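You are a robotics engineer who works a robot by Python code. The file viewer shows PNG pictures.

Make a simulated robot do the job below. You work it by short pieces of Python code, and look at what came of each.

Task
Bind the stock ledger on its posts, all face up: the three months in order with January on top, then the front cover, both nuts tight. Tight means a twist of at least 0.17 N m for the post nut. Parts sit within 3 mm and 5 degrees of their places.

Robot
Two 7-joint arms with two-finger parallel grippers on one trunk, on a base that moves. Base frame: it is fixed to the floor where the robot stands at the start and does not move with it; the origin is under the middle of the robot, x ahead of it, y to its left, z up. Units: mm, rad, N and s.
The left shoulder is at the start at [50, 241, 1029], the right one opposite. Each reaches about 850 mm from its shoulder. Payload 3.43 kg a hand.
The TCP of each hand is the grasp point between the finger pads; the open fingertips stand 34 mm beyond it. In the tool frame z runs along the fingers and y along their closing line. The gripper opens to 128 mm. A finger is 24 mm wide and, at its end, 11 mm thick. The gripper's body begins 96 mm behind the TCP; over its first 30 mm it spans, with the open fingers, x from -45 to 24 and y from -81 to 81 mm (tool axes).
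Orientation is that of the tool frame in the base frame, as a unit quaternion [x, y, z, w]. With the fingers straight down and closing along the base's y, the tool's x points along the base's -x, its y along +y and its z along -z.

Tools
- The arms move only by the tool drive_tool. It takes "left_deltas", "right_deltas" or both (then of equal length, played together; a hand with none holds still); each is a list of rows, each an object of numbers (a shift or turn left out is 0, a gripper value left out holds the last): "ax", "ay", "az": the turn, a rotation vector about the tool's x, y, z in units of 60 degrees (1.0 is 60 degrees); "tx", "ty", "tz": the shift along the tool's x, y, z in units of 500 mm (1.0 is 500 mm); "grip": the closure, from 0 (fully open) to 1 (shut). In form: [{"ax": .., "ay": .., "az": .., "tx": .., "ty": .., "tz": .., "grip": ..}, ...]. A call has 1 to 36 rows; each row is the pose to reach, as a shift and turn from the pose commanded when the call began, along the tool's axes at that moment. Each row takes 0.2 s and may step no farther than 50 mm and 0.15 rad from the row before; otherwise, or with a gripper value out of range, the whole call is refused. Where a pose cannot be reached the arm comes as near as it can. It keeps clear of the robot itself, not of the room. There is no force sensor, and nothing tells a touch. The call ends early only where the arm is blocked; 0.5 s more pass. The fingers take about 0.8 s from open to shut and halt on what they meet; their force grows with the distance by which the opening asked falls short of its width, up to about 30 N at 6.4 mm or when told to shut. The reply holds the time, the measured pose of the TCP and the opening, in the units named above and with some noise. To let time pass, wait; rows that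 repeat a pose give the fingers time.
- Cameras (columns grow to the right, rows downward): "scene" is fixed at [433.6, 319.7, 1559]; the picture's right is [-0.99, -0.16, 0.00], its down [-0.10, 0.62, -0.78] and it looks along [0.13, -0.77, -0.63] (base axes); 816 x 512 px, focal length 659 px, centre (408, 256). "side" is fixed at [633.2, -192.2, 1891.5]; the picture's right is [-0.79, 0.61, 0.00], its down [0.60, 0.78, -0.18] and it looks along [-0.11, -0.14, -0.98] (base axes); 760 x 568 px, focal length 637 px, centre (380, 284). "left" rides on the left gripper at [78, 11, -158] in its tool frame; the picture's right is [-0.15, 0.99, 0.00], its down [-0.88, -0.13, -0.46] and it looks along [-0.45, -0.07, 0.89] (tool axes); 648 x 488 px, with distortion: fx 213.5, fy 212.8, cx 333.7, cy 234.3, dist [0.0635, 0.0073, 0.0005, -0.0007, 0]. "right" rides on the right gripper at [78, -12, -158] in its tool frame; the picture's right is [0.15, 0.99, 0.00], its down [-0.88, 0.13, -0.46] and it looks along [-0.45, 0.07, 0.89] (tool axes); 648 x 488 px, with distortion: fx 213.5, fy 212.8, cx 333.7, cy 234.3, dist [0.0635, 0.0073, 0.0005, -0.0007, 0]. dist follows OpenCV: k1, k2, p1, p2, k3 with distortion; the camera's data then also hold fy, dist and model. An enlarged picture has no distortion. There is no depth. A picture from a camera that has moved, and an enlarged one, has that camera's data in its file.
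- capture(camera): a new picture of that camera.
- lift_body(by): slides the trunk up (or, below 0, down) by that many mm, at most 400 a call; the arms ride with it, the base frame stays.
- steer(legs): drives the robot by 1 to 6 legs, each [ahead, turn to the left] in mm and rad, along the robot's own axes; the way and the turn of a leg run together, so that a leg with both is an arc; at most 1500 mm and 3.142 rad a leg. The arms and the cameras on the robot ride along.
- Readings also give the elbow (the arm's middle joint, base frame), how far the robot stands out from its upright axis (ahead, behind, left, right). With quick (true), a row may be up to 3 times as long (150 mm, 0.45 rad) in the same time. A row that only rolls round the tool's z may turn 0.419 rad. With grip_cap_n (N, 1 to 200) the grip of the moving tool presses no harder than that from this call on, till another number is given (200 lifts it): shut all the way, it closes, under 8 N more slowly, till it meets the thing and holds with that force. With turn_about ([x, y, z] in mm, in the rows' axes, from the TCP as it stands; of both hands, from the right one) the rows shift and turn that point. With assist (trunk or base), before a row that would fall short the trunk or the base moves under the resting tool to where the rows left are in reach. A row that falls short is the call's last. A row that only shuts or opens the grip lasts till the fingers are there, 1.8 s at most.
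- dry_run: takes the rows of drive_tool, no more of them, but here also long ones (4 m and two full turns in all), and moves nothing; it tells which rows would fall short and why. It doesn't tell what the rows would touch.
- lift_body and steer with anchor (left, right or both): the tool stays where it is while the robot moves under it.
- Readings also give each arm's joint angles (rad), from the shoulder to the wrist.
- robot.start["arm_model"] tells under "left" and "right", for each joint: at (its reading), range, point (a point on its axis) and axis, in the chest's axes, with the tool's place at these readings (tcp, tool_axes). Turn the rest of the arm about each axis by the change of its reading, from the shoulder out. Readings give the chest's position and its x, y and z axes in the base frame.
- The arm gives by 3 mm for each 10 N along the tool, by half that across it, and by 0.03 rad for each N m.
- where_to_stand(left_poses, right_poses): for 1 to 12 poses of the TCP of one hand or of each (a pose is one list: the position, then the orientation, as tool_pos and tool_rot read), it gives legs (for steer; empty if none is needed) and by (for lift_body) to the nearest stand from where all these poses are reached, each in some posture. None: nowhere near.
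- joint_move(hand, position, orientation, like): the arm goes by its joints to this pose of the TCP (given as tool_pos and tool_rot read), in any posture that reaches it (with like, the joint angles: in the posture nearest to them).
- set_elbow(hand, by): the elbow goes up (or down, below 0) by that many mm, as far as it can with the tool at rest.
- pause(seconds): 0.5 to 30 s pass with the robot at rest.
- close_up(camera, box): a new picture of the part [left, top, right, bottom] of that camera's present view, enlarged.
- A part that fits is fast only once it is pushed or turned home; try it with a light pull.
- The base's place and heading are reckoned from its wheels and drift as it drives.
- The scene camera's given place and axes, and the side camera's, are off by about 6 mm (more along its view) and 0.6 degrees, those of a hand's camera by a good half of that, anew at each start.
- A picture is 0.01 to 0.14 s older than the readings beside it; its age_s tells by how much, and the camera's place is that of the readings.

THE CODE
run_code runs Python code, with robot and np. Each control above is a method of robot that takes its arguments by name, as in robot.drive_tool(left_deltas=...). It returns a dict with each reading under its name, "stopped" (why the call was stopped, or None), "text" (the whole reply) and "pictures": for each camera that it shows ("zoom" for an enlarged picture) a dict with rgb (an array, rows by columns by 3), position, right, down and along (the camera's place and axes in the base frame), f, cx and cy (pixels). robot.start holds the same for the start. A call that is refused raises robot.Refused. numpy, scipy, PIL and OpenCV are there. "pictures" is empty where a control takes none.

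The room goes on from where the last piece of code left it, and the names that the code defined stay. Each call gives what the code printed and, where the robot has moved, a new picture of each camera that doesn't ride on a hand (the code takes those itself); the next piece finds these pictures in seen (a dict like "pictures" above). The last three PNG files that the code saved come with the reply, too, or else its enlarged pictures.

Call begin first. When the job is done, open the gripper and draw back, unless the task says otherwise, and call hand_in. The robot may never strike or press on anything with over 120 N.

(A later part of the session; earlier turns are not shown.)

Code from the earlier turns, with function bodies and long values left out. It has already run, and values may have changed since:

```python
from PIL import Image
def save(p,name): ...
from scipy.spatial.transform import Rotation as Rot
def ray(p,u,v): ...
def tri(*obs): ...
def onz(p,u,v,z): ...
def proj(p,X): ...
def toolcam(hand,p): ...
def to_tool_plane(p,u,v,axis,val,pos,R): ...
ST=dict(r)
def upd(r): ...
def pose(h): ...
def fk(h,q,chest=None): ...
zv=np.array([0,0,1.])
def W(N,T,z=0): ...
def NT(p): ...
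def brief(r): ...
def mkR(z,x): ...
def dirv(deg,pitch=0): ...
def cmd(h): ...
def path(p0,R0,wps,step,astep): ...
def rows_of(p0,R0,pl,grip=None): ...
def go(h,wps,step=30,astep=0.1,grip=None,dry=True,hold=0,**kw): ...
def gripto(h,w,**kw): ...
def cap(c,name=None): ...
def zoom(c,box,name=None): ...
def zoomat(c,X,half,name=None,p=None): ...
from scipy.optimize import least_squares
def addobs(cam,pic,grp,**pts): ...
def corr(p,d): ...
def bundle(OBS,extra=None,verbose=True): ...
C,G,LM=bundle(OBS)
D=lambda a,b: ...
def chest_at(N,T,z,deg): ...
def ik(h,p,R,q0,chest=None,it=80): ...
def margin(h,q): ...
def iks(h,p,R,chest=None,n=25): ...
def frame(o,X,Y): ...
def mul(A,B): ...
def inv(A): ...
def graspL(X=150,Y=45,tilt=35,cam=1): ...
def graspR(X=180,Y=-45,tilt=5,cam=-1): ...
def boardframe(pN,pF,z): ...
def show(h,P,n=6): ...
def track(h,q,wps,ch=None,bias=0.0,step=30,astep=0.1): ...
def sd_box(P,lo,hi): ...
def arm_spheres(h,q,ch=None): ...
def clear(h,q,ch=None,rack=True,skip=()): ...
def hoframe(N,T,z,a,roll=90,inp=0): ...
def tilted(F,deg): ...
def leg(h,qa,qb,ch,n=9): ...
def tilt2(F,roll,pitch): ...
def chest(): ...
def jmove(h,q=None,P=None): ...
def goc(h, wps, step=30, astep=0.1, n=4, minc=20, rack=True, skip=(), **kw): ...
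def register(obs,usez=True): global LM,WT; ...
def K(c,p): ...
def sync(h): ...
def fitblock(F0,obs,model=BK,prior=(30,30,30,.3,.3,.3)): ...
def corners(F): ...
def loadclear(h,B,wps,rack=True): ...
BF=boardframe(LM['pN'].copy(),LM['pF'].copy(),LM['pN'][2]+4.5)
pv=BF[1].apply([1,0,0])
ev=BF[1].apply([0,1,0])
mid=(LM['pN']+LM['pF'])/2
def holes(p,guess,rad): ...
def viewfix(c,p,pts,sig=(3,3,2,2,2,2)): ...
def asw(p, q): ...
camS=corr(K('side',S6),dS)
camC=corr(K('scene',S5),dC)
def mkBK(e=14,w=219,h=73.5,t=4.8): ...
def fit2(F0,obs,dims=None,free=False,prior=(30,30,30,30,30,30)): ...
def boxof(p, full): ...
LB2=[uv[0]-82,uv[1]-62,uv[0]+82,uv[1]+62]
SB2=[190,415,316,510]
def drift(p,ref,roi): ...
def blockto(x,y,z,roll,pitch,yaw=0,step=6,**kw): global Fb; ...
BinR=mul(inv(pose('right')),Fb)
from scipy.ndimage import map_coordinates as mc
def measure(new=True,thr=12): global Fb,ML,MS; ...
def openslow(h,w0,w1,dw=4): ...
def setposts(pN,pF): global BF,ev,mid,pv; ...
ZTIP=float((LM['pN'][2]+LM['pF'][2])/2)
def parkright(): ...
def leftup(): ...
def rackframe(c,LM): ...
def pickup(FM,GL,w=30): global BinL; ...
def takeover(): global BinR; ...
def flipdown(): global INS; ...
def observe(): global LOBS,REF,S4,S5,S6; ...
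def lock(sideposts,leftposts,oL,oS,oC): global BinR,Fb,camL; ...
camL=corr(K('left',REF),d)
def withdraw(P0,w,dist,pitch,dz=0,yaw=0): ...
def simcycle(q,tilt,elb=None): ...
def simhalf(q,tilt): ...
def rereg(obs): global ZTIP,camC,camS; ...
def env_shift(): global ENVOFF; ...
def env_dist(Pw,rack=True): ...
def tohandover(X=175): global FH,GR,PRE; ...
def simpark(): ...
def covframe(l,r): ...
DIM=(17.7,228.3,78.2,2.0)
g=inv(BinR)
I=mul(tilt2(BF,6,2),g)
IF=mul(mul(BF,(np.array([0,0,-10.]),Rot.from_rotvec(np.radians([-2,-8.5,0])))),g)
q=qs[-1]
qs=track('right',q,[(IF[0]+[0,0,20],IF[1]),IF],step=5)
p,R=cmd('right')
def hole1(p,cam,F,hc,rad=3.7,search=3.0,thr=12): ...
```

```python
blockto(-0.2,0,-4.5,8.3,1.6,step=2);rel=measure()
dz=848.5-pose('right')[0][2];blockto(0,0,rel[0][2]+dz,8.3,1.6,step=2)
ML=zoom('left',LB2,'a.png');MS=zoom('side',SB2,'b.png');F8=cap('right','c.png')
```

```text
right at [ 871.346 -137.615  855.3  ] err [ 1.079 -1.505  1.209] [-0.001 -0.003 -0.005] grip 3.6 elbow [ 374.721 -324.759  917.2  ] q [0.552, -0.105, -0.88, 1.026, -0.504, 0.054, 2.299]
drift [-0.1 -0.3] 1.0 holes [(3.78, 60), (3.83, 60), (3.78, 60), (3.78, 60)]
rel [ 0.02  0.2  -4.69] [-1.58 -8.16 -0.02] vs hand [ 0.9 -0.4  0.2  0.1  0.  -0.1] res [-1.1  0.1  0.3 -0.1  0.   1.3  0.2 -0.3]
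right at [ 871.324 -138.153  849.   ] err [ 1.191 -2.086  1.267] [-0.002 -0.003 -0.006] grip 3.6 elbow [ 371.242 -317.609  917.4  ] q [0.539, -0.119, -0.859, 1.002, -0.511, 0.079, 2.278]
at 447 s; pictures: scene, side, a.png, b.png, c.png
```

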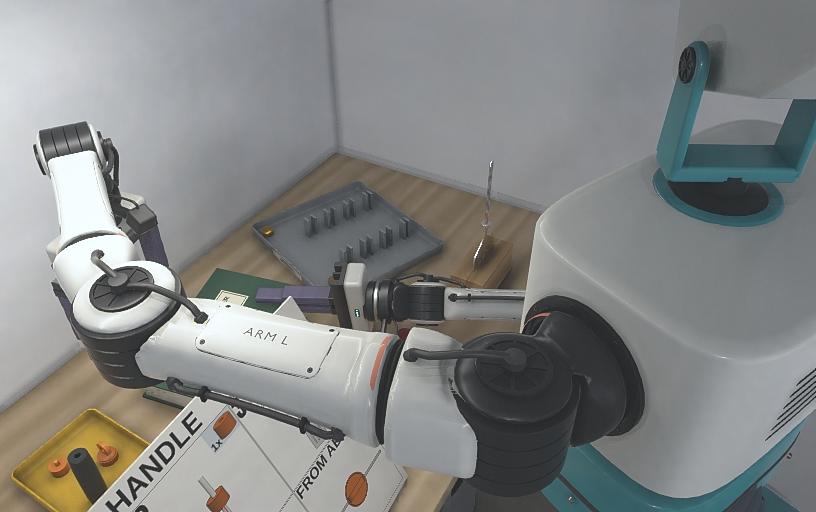

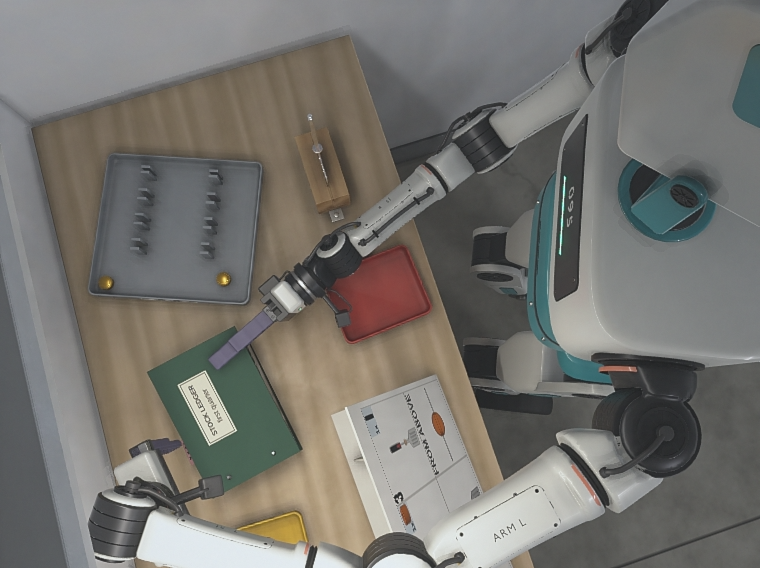

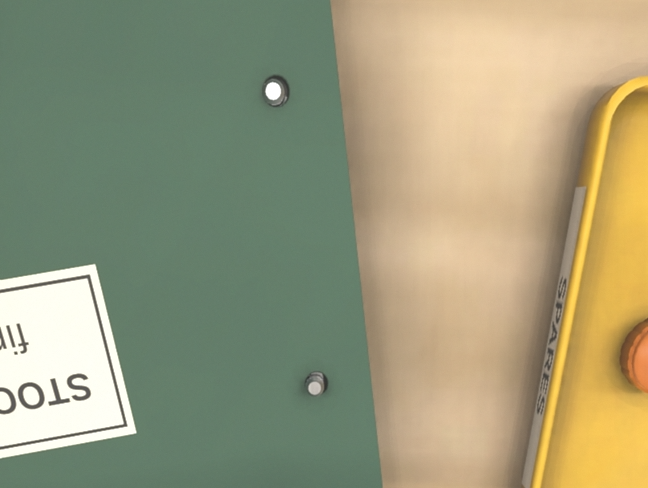

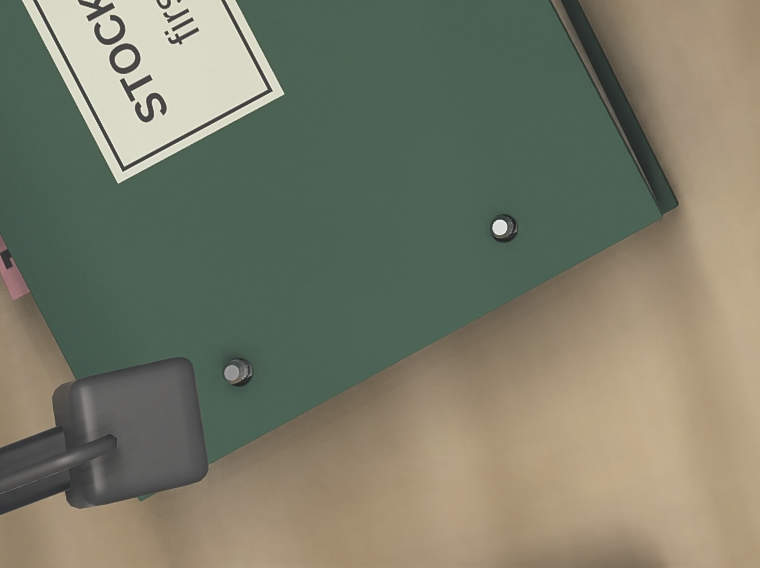

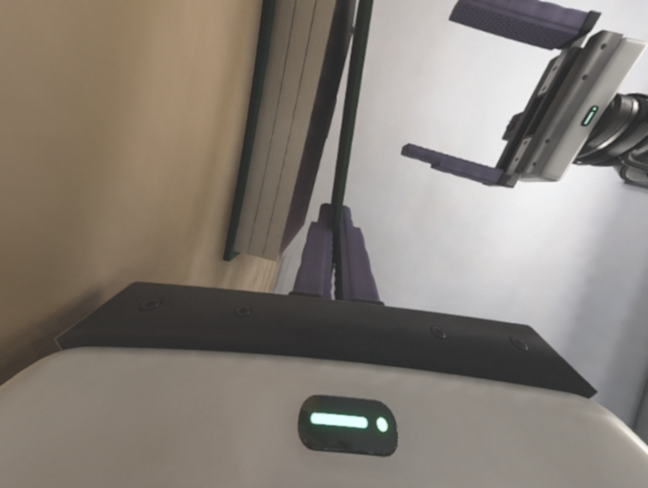

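```python
openslow('right',10,36,dw=4.33)
P0=cmd('right');p,R=P0;wr=p-R.apply([0,0,236])
def swing(deg,side=0,up=0):
    Rz=Rot.from_rotvec(-zv*np.radians(deg));return wr+side*pv+[0,0,up]+Rz.apply(p-wr),Rz*R
for deg,side in((13,0),(11,10),(9,18)):
    P=swing(deg,side);qs=track('right',np.array(ST['right_joint angles']),[P],step=6,astep=0.03)
    print(deg,side,qs[-1].round(2),min(clear('right',q,rack=False,skip=('table',)) for q in qs),[mul(inv(BF),(P[0]+P[1].apply([12,-18,z]),P[1]))[0].round() for z in(34,-30)])
MS=zoom('side',SB2,'b.png');F8=cap('right','c.png')
```

```text
right width 35.4 None [ 870.858 -138.636  849.6  ]
13 0 [ 0.42 -0.26 -0.54  1.   -0.64  0.02  2.1 ] (13, 'red', 'cam') [array([220., -14.,  -4.]), array([220., -78.,  -0.])]
11 10 [ 0.45 -0.21 -0.61  1.   -0.6   0.03  2.15] (13, 'red', 'cam') [array([220., -14.,  -4.]), array([223., -78.,  -0.])]
9 18 [ 0.49 -0.16 -0.67  1.   -0.57  0.04  2.19] (12, 'blk', 'fore') [array([219., -15.,  -4.]), array([224., -79.,  -0.])]
at 449 s; pictures: scene, side, b.png, c.png
```

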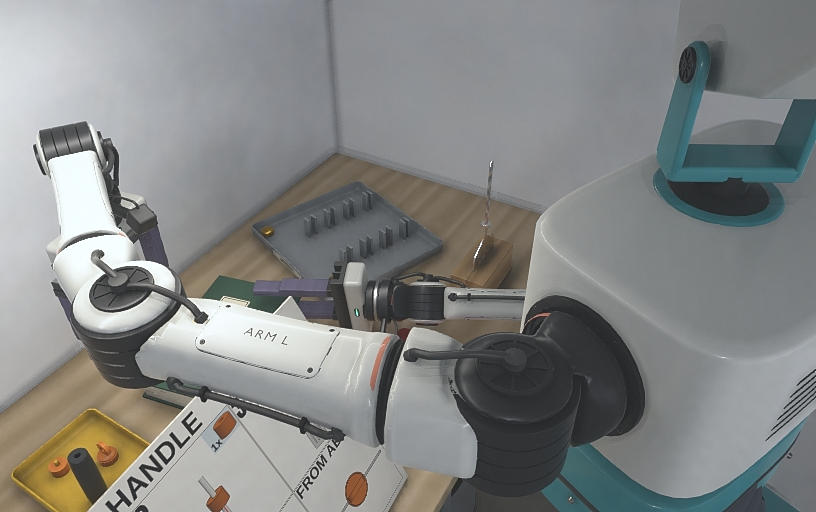

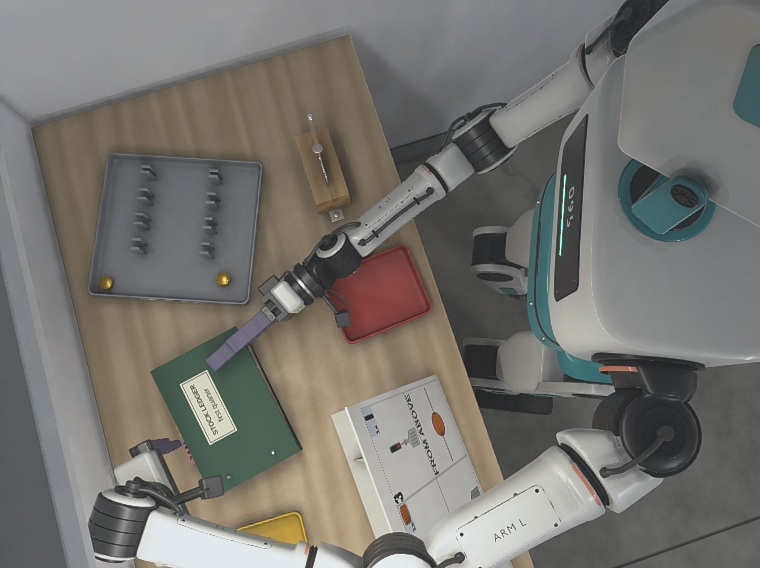

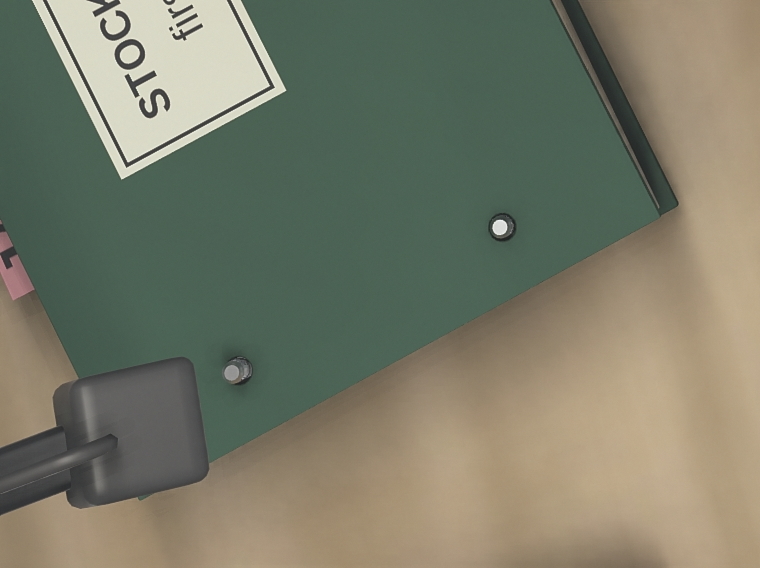

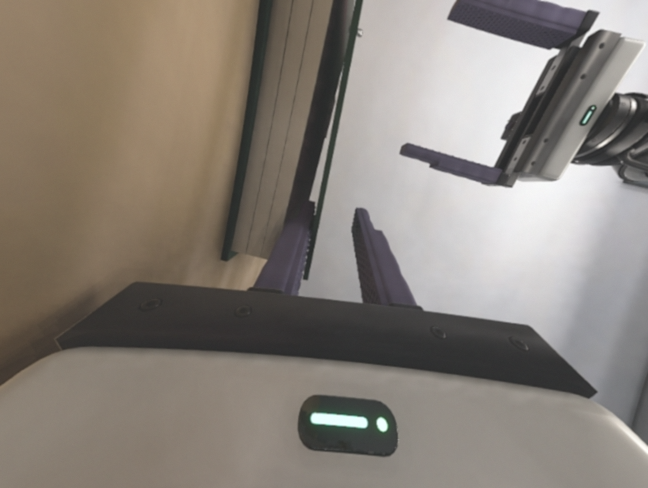

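```python
go('right',[(p-2.5*pv,R),(p+2.5*pv,R),(p-2.5*pv,R),(p,R)],step=1.3)
MS=zoom('side',SB2,'b.png');F8=cap('right','c.png')
```

```text
right at [ 870.509 -138.547  849.4  ] err [ 0.375 -2.48   1.667] [-0.003 -0.002 -0.004] grip 35.3 elbow [ 371.469 -319.756  914.1  ] q [0.541, -0.115, -0.862, 1.005, -0.504, 0.075, 2.276]
at 451 s; pictures: scene, side, b.png, c.png
```

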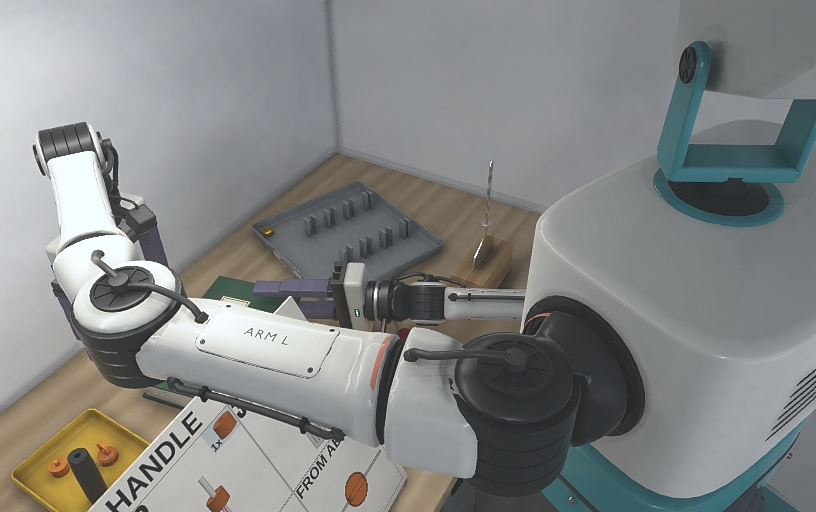

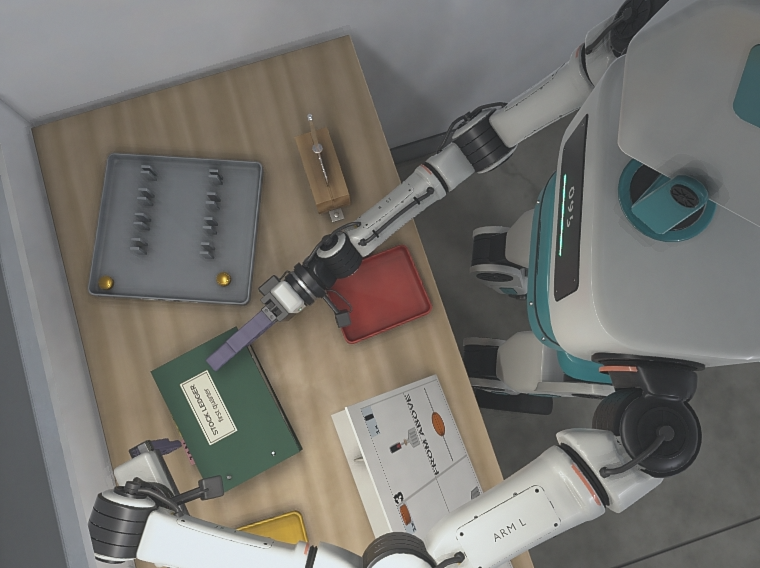

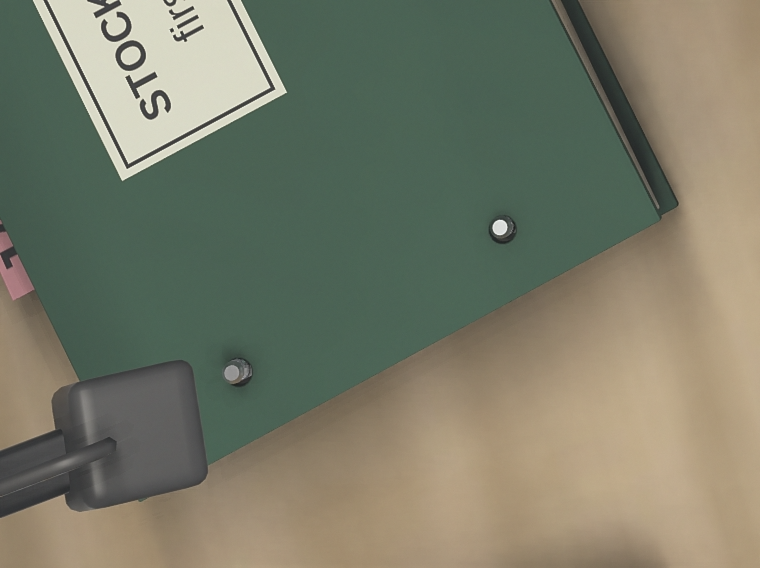

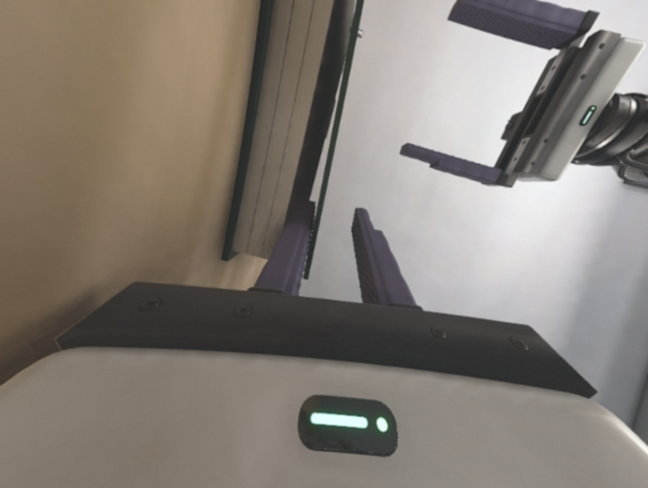

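```python
F9=zoom('right',[280,0,420,105],'a.png');S9=zoom('side',[130,310,330,510],'b.png');L9=zoom('left',[130,0,460,248],'c.png')
rel=measure(False) if False else None
m=mkBK(*DIM);F=mul(BF,(np.array([0,0,-11.]),Rot.from_rotvec(np.radians([-2,-4,0]))))
for n,p in(('right',K('right',F9)),('side',asw(S9,camS)),('left',asw(L9,camL))): print(n,{k:proj(p,F[1].apply(v)+F[0])[0].round().tolist() for k,v in m.items() if k[-1]!='b'},proj(p,np.array([LM['pN'],LM['pF']])).round())
```

```text
right {'TLf': [337.0, 176.0], 'TRf': [162.0, 1038.0], 'BLf': [523.0, -727.0], 'BRf': [120.0, 1256.0], 'H1': [340.0, 164.0], 'H2': [410.0, -176.0]} [[ 430. -167.]
 [ 365.  173.]]
side {'TLf': [330.0, 536.0], 'TRf': [153.0, 174.0], 'BLf': [577.0, 402.0], 'BRf': [397.0, 46.0], 'H1': [377.0, 474.0], 'H2': [503.0, 406.0]} [[502. 406.]
 [375. 475.]]
left {'TLf': [431.0, 370.0], 'TRf': [95.0, 427.0], 'BLf': [398.0, 69.0], 'BRf': [-54.0, 146.0], 'H1': [397.0, 316.0], 'H2': [375.0, 166.0]} [[375. 165.]
 [397. 318.]]
at 451 s; pictures: a.png, b.png, c.png
```

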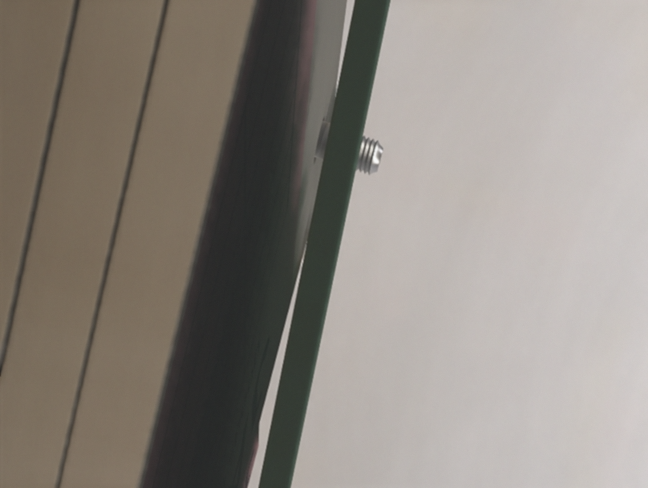

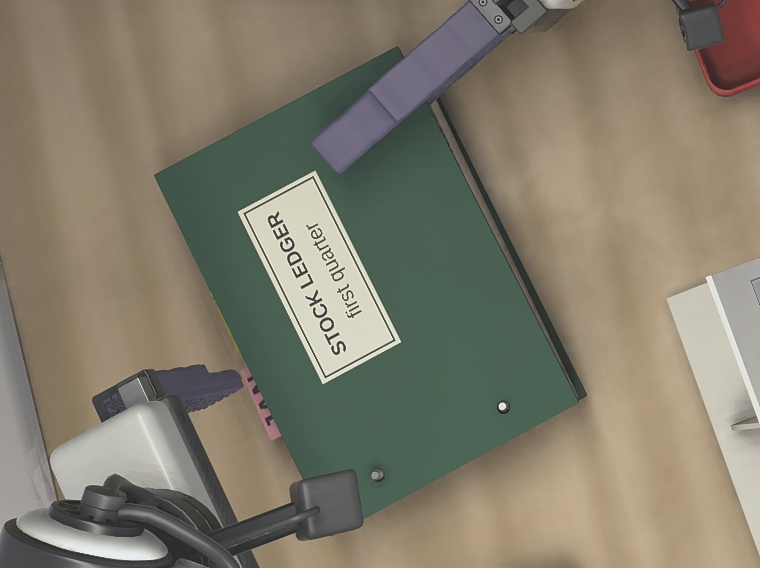

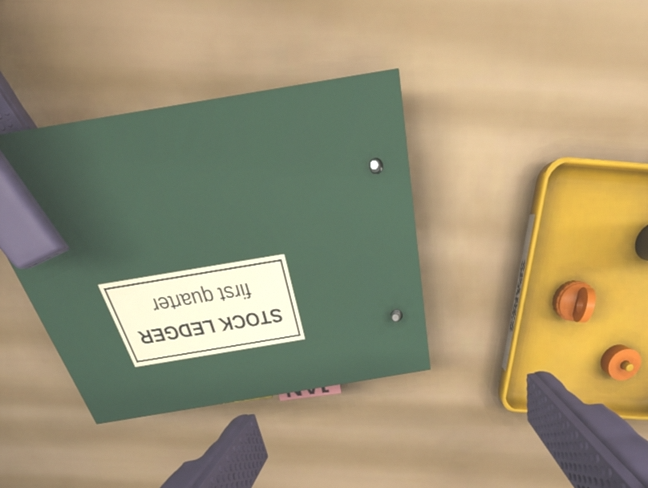

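```python
def pitched(P,deg):
    p_,R_=P;c=p_-R_.apply([0,0,100]);d=R_.apply([0,0,1]);d[2]=0;d/=np.linalg.norm(d);Rr=Rot.from_rotvec(np.cross(zv,d)*np.radians(deg));return c+Rr.apply(p_-c),Rr*R_
go('right',[pitched(swing(3,3),-1.2),pitched(swing(11.5,10),-1.2)],step=5,astep=0.025)
S9=zoom('side',[130,310,330,510],'b.png');F8=cap('right','c.png');ML=zoom('left',LB2,'a.png')
```

```text
Traceback (most recent call last):
  File "code104", line 4, in <module>
    go('right',[pitched(swing(3,3),-1.2),pitched(swing(11.5,10),-1.2)],step=5,astep=0.025)
                        ~~~~~^^^^^
  File "code101", line 5, in swing
    Rz=Rot.from_rotvec(-zv*np.radians(deg));return wr+side*pv+[0,0,up]+Rz.apply(p-wr),Rz*R
                                                                                ~^~~
TypeError: unsupported operand type(s) for -: 'dict' and 'float'
at 451 s; pictures: none, as the robot has not moved
```

```python
p,R=P0;wr=p-R.apply([0,0,236])
go('right',[pitched(swing(3,3),-1.2),pitched(swing(11.5,10),-1.2)],step=5,astep=0.025)
S9=zoom('side',[130,310,330,510],'b.png');F8=cap('right','c.png');ML=zoom('left',LB2,'a.png')
```

```text
right at [ 886.121 -193.271  851.1  ] err [ 0.443 -2.227  1.276] [-0.     0.003  0.002] grip 35.8 elbow [ 360.719 -286.01   909.7  ] q [0.447, -0.216, -0.581, 0.997, -0.578, 0.054, 2.098]
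at 454 s; pictures: scene, side, b.png, c.png, a.png
```

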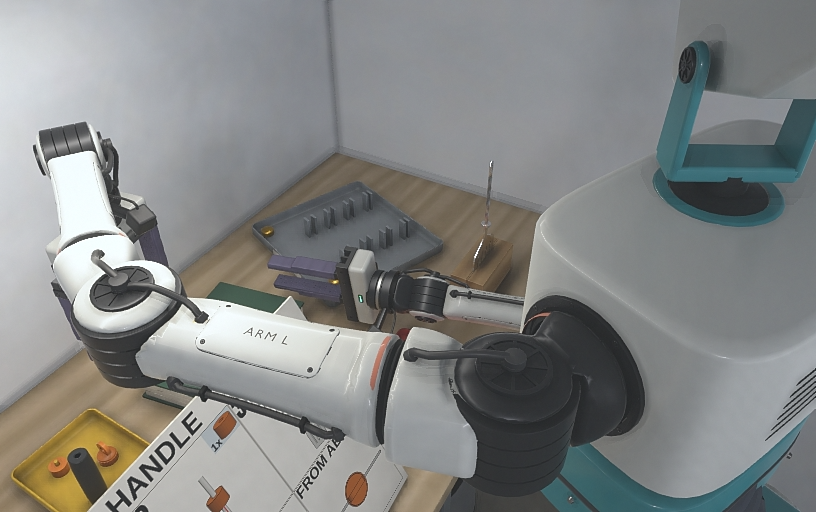

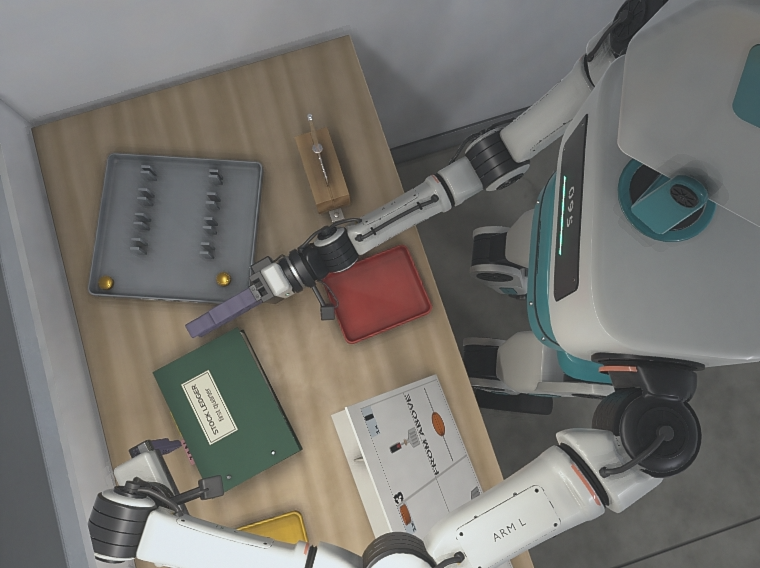

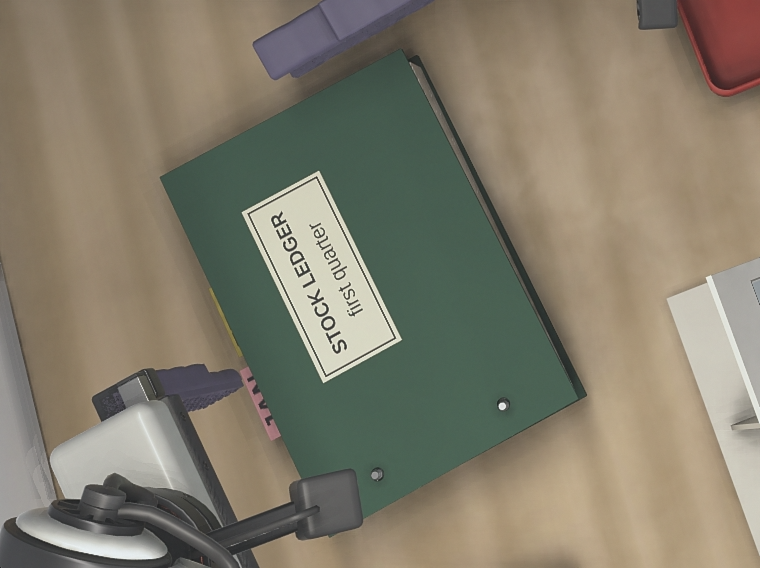

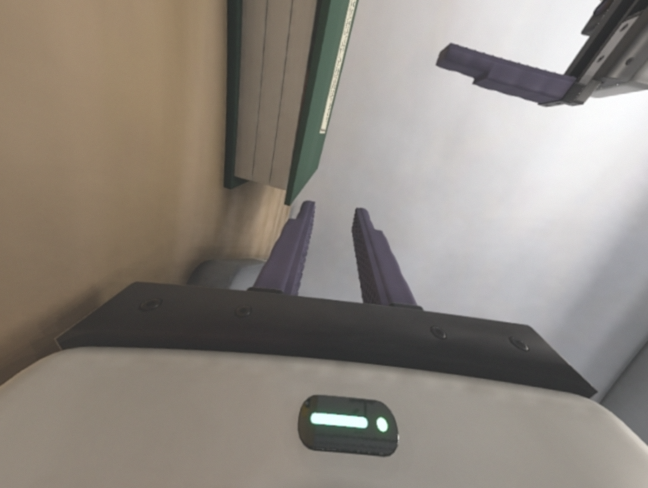

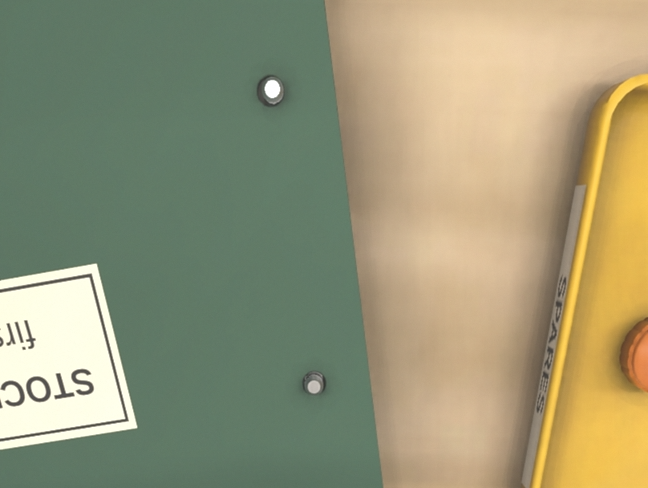

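```python
p,R=cmd('right');R2=Rot.from_rotvec(zv*np.radians(9))*R
goc('right',[(p+[0,0,35],R),(W(850,-150,905),R2)],step=12,astep=0.04,minc=8,rack=False)
leftup()
S10=zoom('scene',[130,350,220,415],'a.png');F9=zoom('right',[230,0,430,150],'b.png');S6=zoom('side',SB2,'c.png')
```

```text
right at [ 849.199 -153.283  905.4  ] err [-0.801 -3.283  0.4  ] grip 35.8 elbow [ 357.537 -361.688  914.5  ] q [0.548, 0.026, -0.955, 1.323, -0.382, -0.157, 2.281] worst (31, 'blk', 'fore')
left at [ 789.762   90.115 1271.   ] err [-0.238  0.115  1.   ] grip 127.6 elbow [ 613.021  367.175 1234.5  ] q [2.063, 1.272, -1.141, 1.691, -1.222, 1.813, -2.162] worst (98, 'sign', 'elbow')
at 461 s; pictures: scene, side, a.png, b.png, c.png
```

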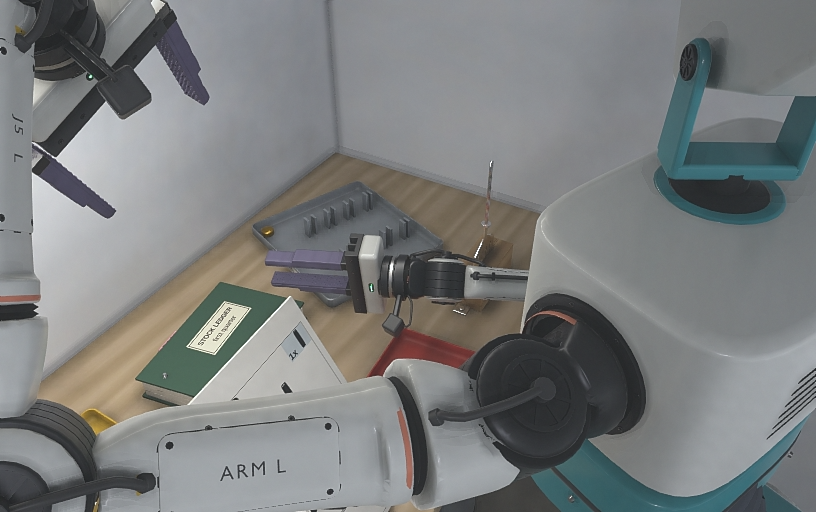

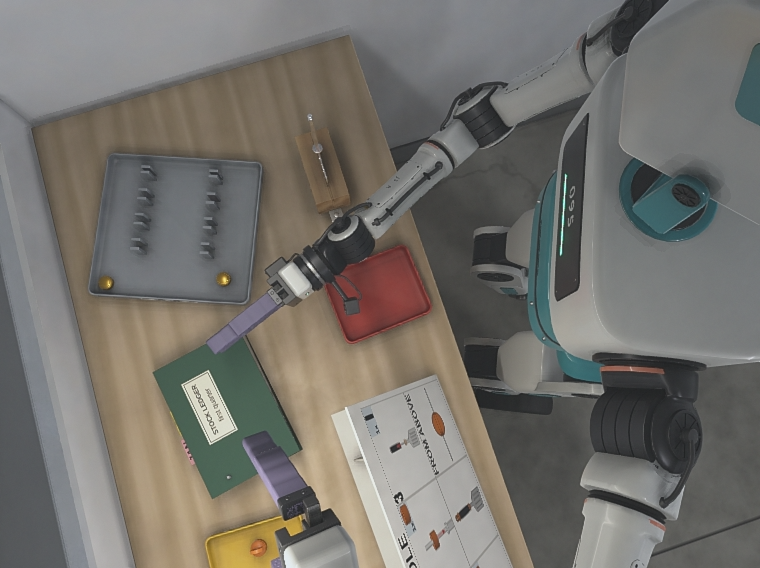

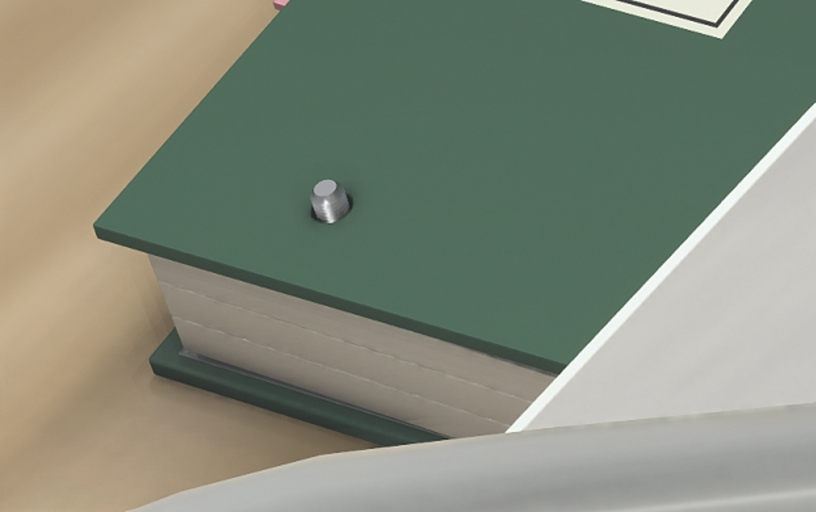

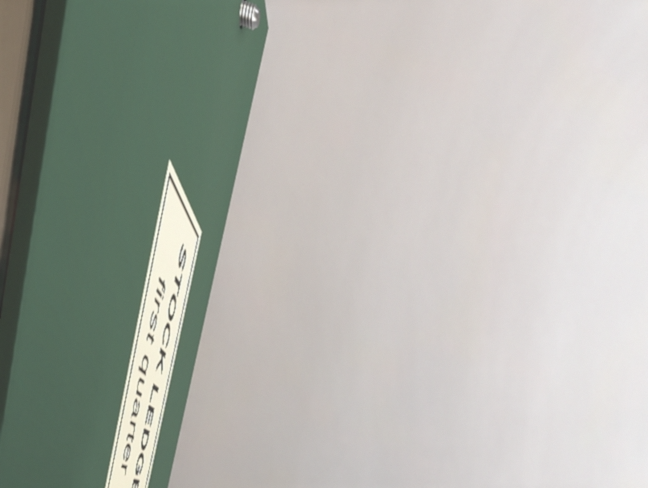

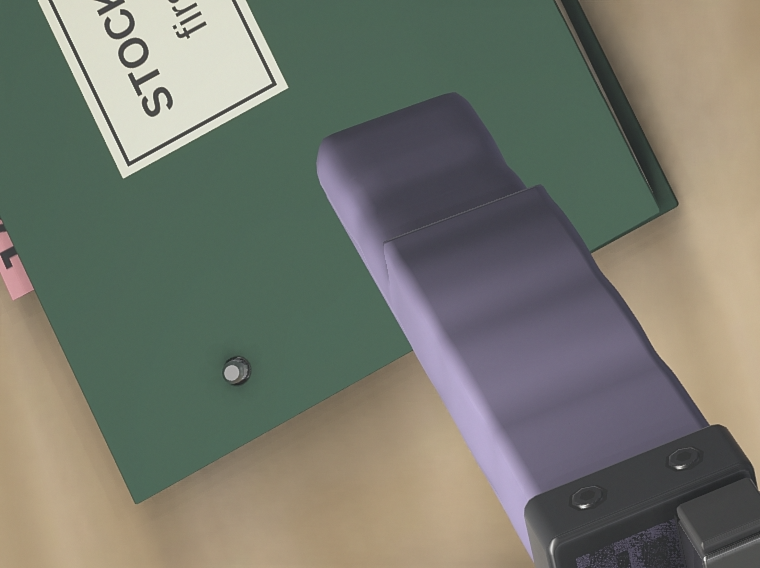

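```python
cc=asw(S10,camC)
def zon(p,uv,XY):
    o,d=ray(p,*uv);X=BF[1].apply([*XY,0])+BF[0];t=((X-o)[:2]@d[:2])/(d[:2]@d[:2]);Pt=o+t*d;return round(Pt[2]-ZTIP,1),round(float(np.linalg.norm((Pt-X)[:2])),1)
for n,uv,XY in[('tip',(325,188),(0,40)),('hole',(331,207),(0,40)),('cover top',(94,225),(-17.7,78.2)),('cover bot',(98,237),(-17.7,78.2)),('seam2',(160,283),(-14.5,73.5)),('seam1',(172,318),(-14.5,73.5)),('mar bot',(182,349),(-14.5,73.5)),('board top',(150,359),(-17.7,78.2)),('board bot',(153,373),(-17.7,78.2))]: print(n,zon(cc,uv,XY))
cs=asw(S6,camS)
print('corner',*[x for x in (mul(inv(BF),(tri((cc,94,225),(cs,136,503))[0],Rot.identity()))[0]+[0,0,4.5],)],'hole',mul(inv(BF),(tri((cc,331,207),(cs,236.5,370))[0],Rot.identity()))[0]+[0,0,4.5],'tip',mul(inv(BF),(tri((cc,325,188),(cs,231,373))[0],Rot.identity()))[0]+[0,0,4.5])
Image.fromarray(S10['rgb'][150:470,80:600]).resize((1040,640),Image.LANCZOS).save('a.png')
```

```text
tip (np.float64(0.4), 0.7)
hole (np.float64(-4.8), 0.6)
cover top (np.float64(-5.1), 0.3)
cover bot (np.float64(-8.4), 0.2)
seam2 (np.float64(-24.0), 1.6)
seam1 (np.float64(-33.8), 1.4)
mar bot (np.float64(-42.6), 1.0)
board top (np.float64(-43.6), 0.8)
board bot (np.float64(-47.4), 0.4)
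corner [-18.048  77.602  -4.325] hole [ 0.103 39.366 -4.376] tip [ 0.166 39.559  0.708]
at 461 s; pictures: a.png
```

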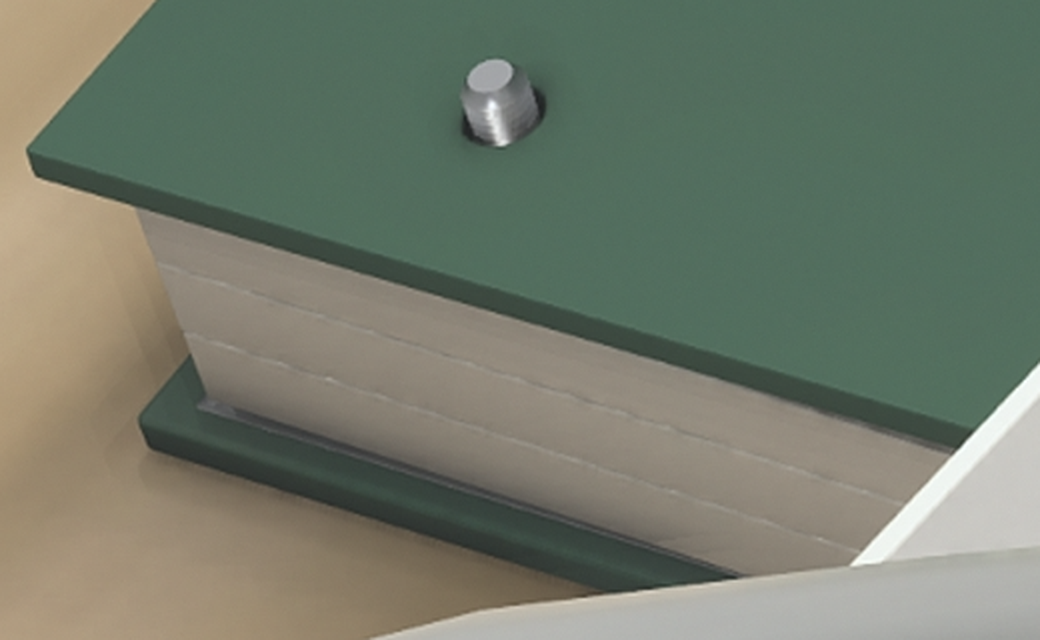

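```python
p,R=cmd('right');goc('right',[(W(830,-140,1080),R)],step=25,minc=8,rack=False)
w1=simpark();goc('right',w1,step=30,astep=0.13,minc=12,rack=False)
LO2=(np.array([*(mid+74*ev+9*pv)[:2],885.]),mkR(-zv,-ev))
goc('left',[(LO2[0]+W(-40,0,210),LO2[1]),LO2],step=28,rack=False)
N1=zoomat('left',LM['pN'],22,'a.png');N2=zoomat('left',LM['pF'],22,'b.png');S6=zoom('side',SB2,'c.png')
```

```text
right at [ 829.461 -142.437 1080.1  ] err [-0.539 -2.437  0.1  ] grip 35.8 elbow [ 410.898 -424.505  986.3  ] q [0.901, 0.143, -1.093, 1.737, 0.003, -0.654, 2.272] worst (79, 'spat', 'fore')
park [ 0.49  0.65 -0.21  2.28 -0.91  0.48  0.84] (36, 'wallR', 'elbow')
right at [ 572.383 -291.971 1289.6  ] err [ 2.383 -1.971 -0.4  ] grip 35.8 elbow [ 241.908 -517.162  959.7  ] q [0.483, 0.644, -0.202, 2.271, -0.915, 0.494, 0.831] worst (37, 'wallR', 'elbow')
left at [966.246  52.536 886.3  ] err [-0.815  2.264  1.3  ] grip 127.6 elbow [ 706.283  199.776 1149.8  ] q [1.466, 0.695, -1.552, 0.84, -1.599, 1.485, -2.388] worst (30, 'sign', 'elbow')
at 479 s; pictures: scene, side, a.png, b.png, c.png
```

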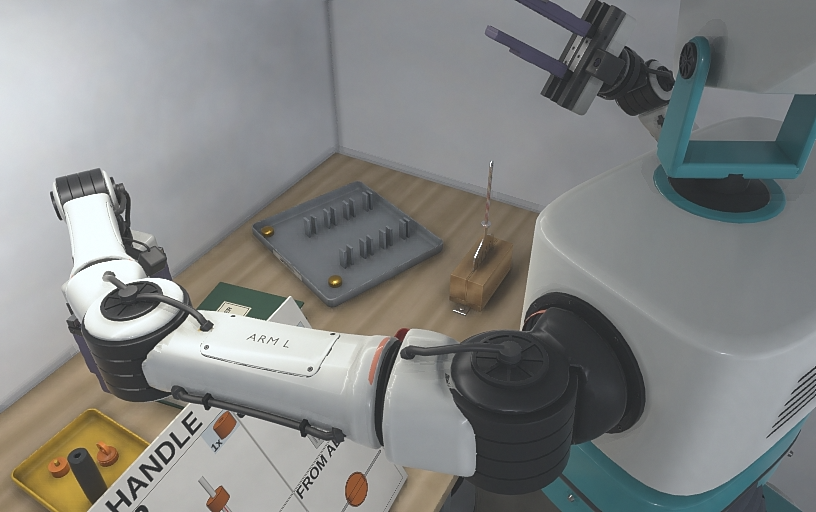

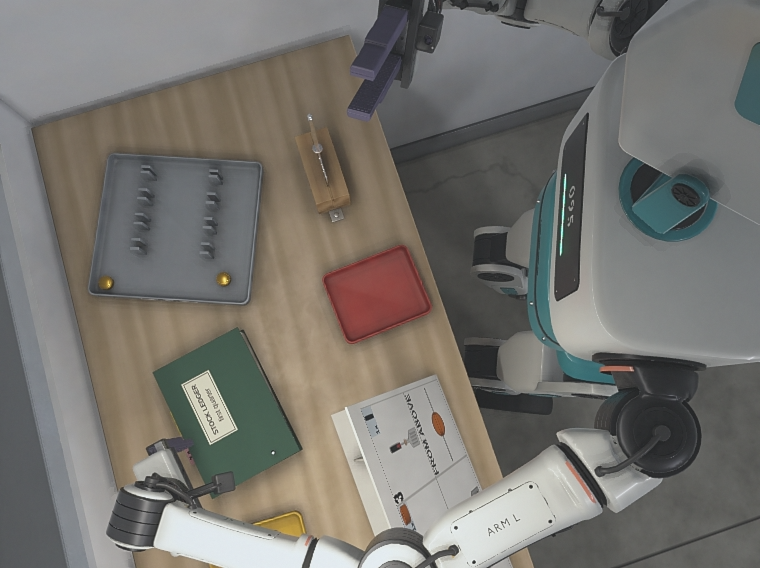

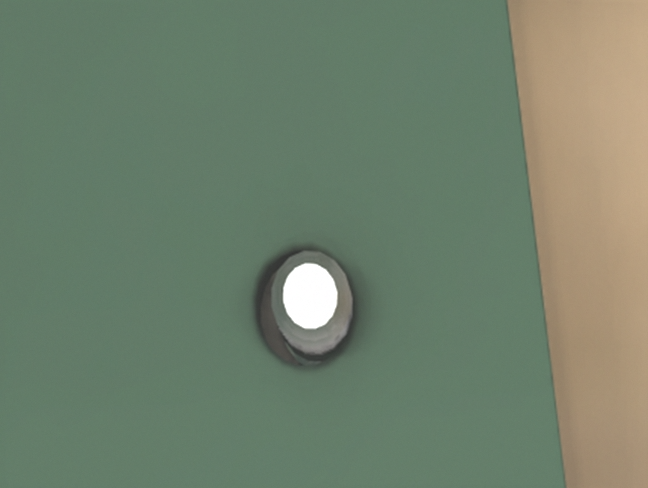

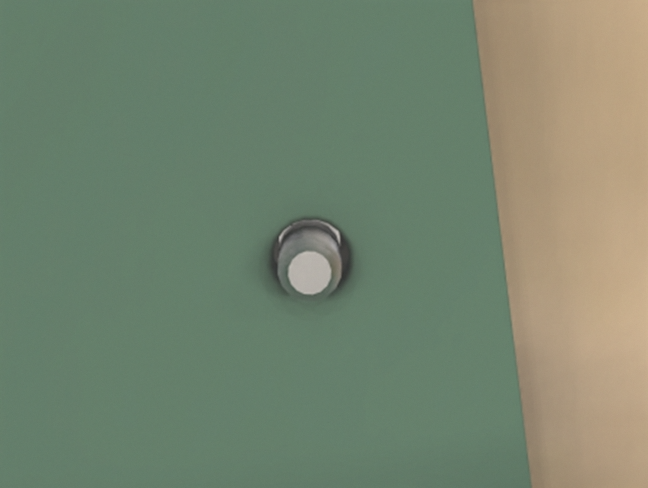

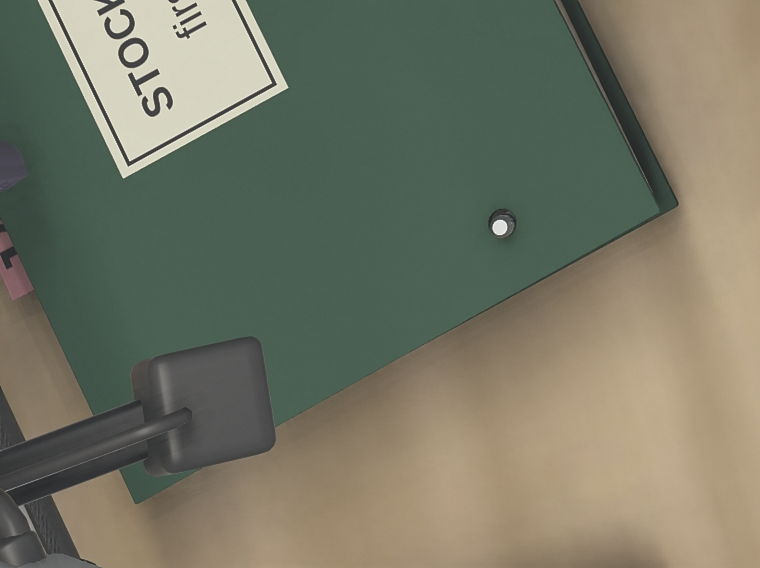

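```python
r=upd(robot.set_elbow(hand='left',by=50));print(NT(ST['left_elbow']),ST['left_joint angles'],clear('left',ST['left_joint angles'],rack=False))
gripto('left',0);sync('left')
PP=(np.array([*(mid-12*ev+2*pv)[:2],ZTIP-4.7+34]),mkR(-zv,-ev))
goc('left',[(PP[0]+[0,0,25],PP[1]),(PP[0]+[0,0,5],PP[1])],step=15,rack=False)
N1=zoom('left',[270,110,400,208],'a.png');F9=cap('right','b.png')
print(proj(K('left',N1),LM['pN']))
```

```text
[ 709.88  187.79 1199.6 ] [1.721, 0.639, -2.173, 0.848, -1.126, 1.283, -2.426] (81, 'sign', 'elbow')
left width 0.1 None
left at [881.406  40.817 859.2  ] err [ 0.304 -1.956 -1.141] grip 0.1 elbow [ 696.09   250.263 1207.3  ] q [1.773, 0.84, -2.149, 1.384, -1.344, 1.185, -2.073] worst (55, 'sign', 'cam')
[[306.048 393.928]]
at 485 s; pictures: scene, side, a.png, b.png
```

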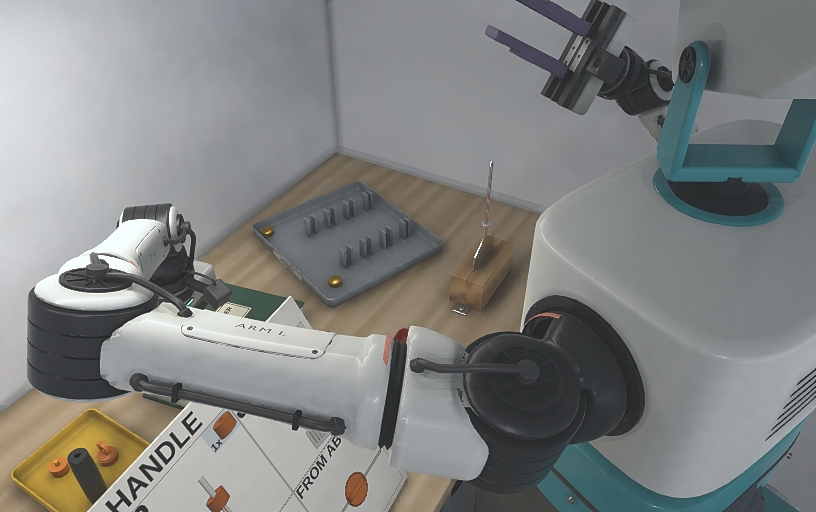

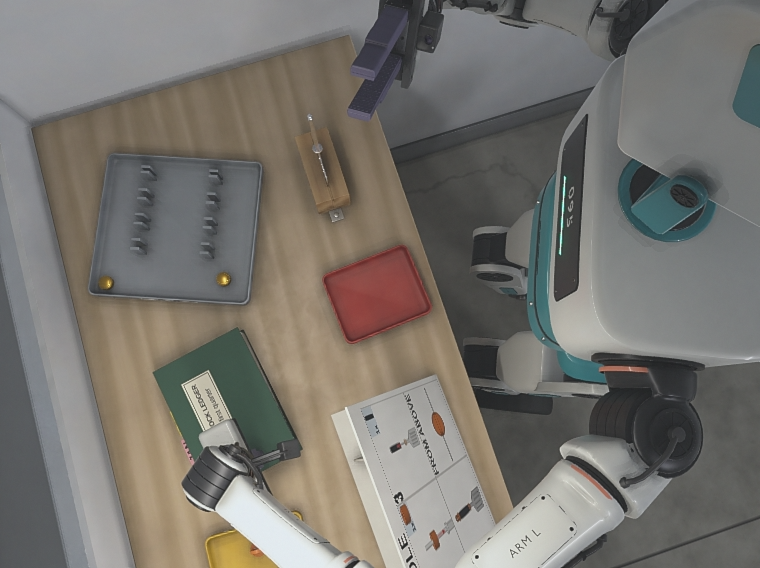

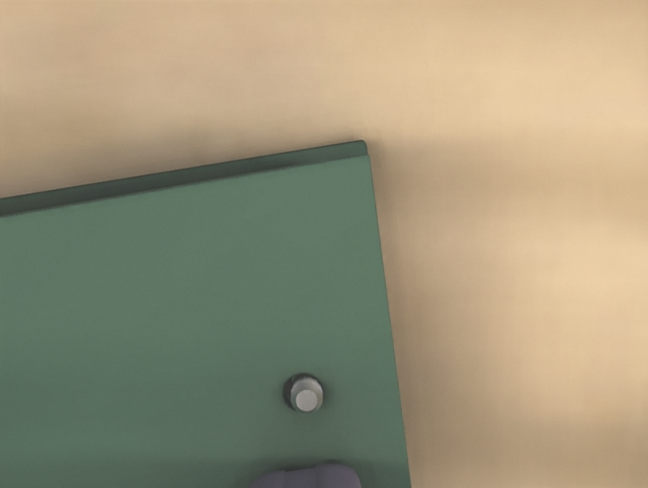

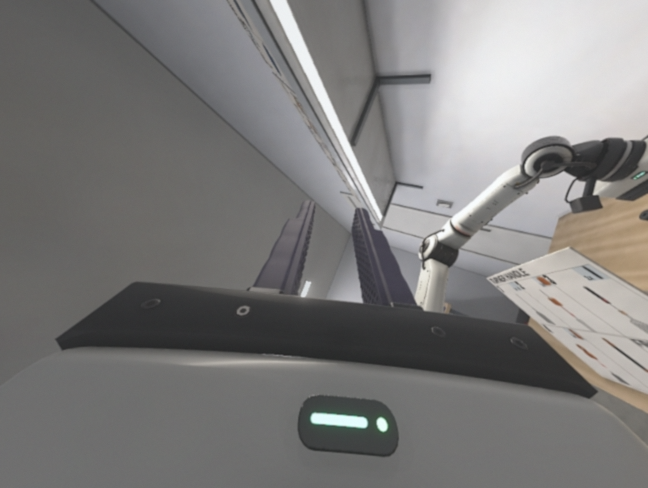

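```python
p,R=cmd('left');dz=853.6-pose('left')[0][2]
go('left',(p+[0,0,dz],R),step=1.5)
N1=zoom('left',[290,150,380,218],'a.png')
go('left',(p+[0,0,dz]-1.6*pv,R),step=0.5)
N2=zoom('left',[290,150,380,218],'b.png')
```

```text
left at [882.144  42.032 854.9  ] err [ 1.041 -0.741  0.159] [-0.004  0.    -0.001] grip 0.1 elbow [ 692.425  246.53  1201.1  ] q [1.765, 0.838, -2.15, 1.381, -1.346, 1.176, -2.073]
left at [880.396  42.476 853.8  ] err [-0.438 -1.875 -0.941] [-0.004  0.    -0.001] grip 0.1 elbow [ 692.774  248.244 1202.3  ] q [1.765, 0.845, -2.152, 1.388, -1.349, 1.175, -2.073]
at 487 s; pictures: scene, side, a.png, b.png
```

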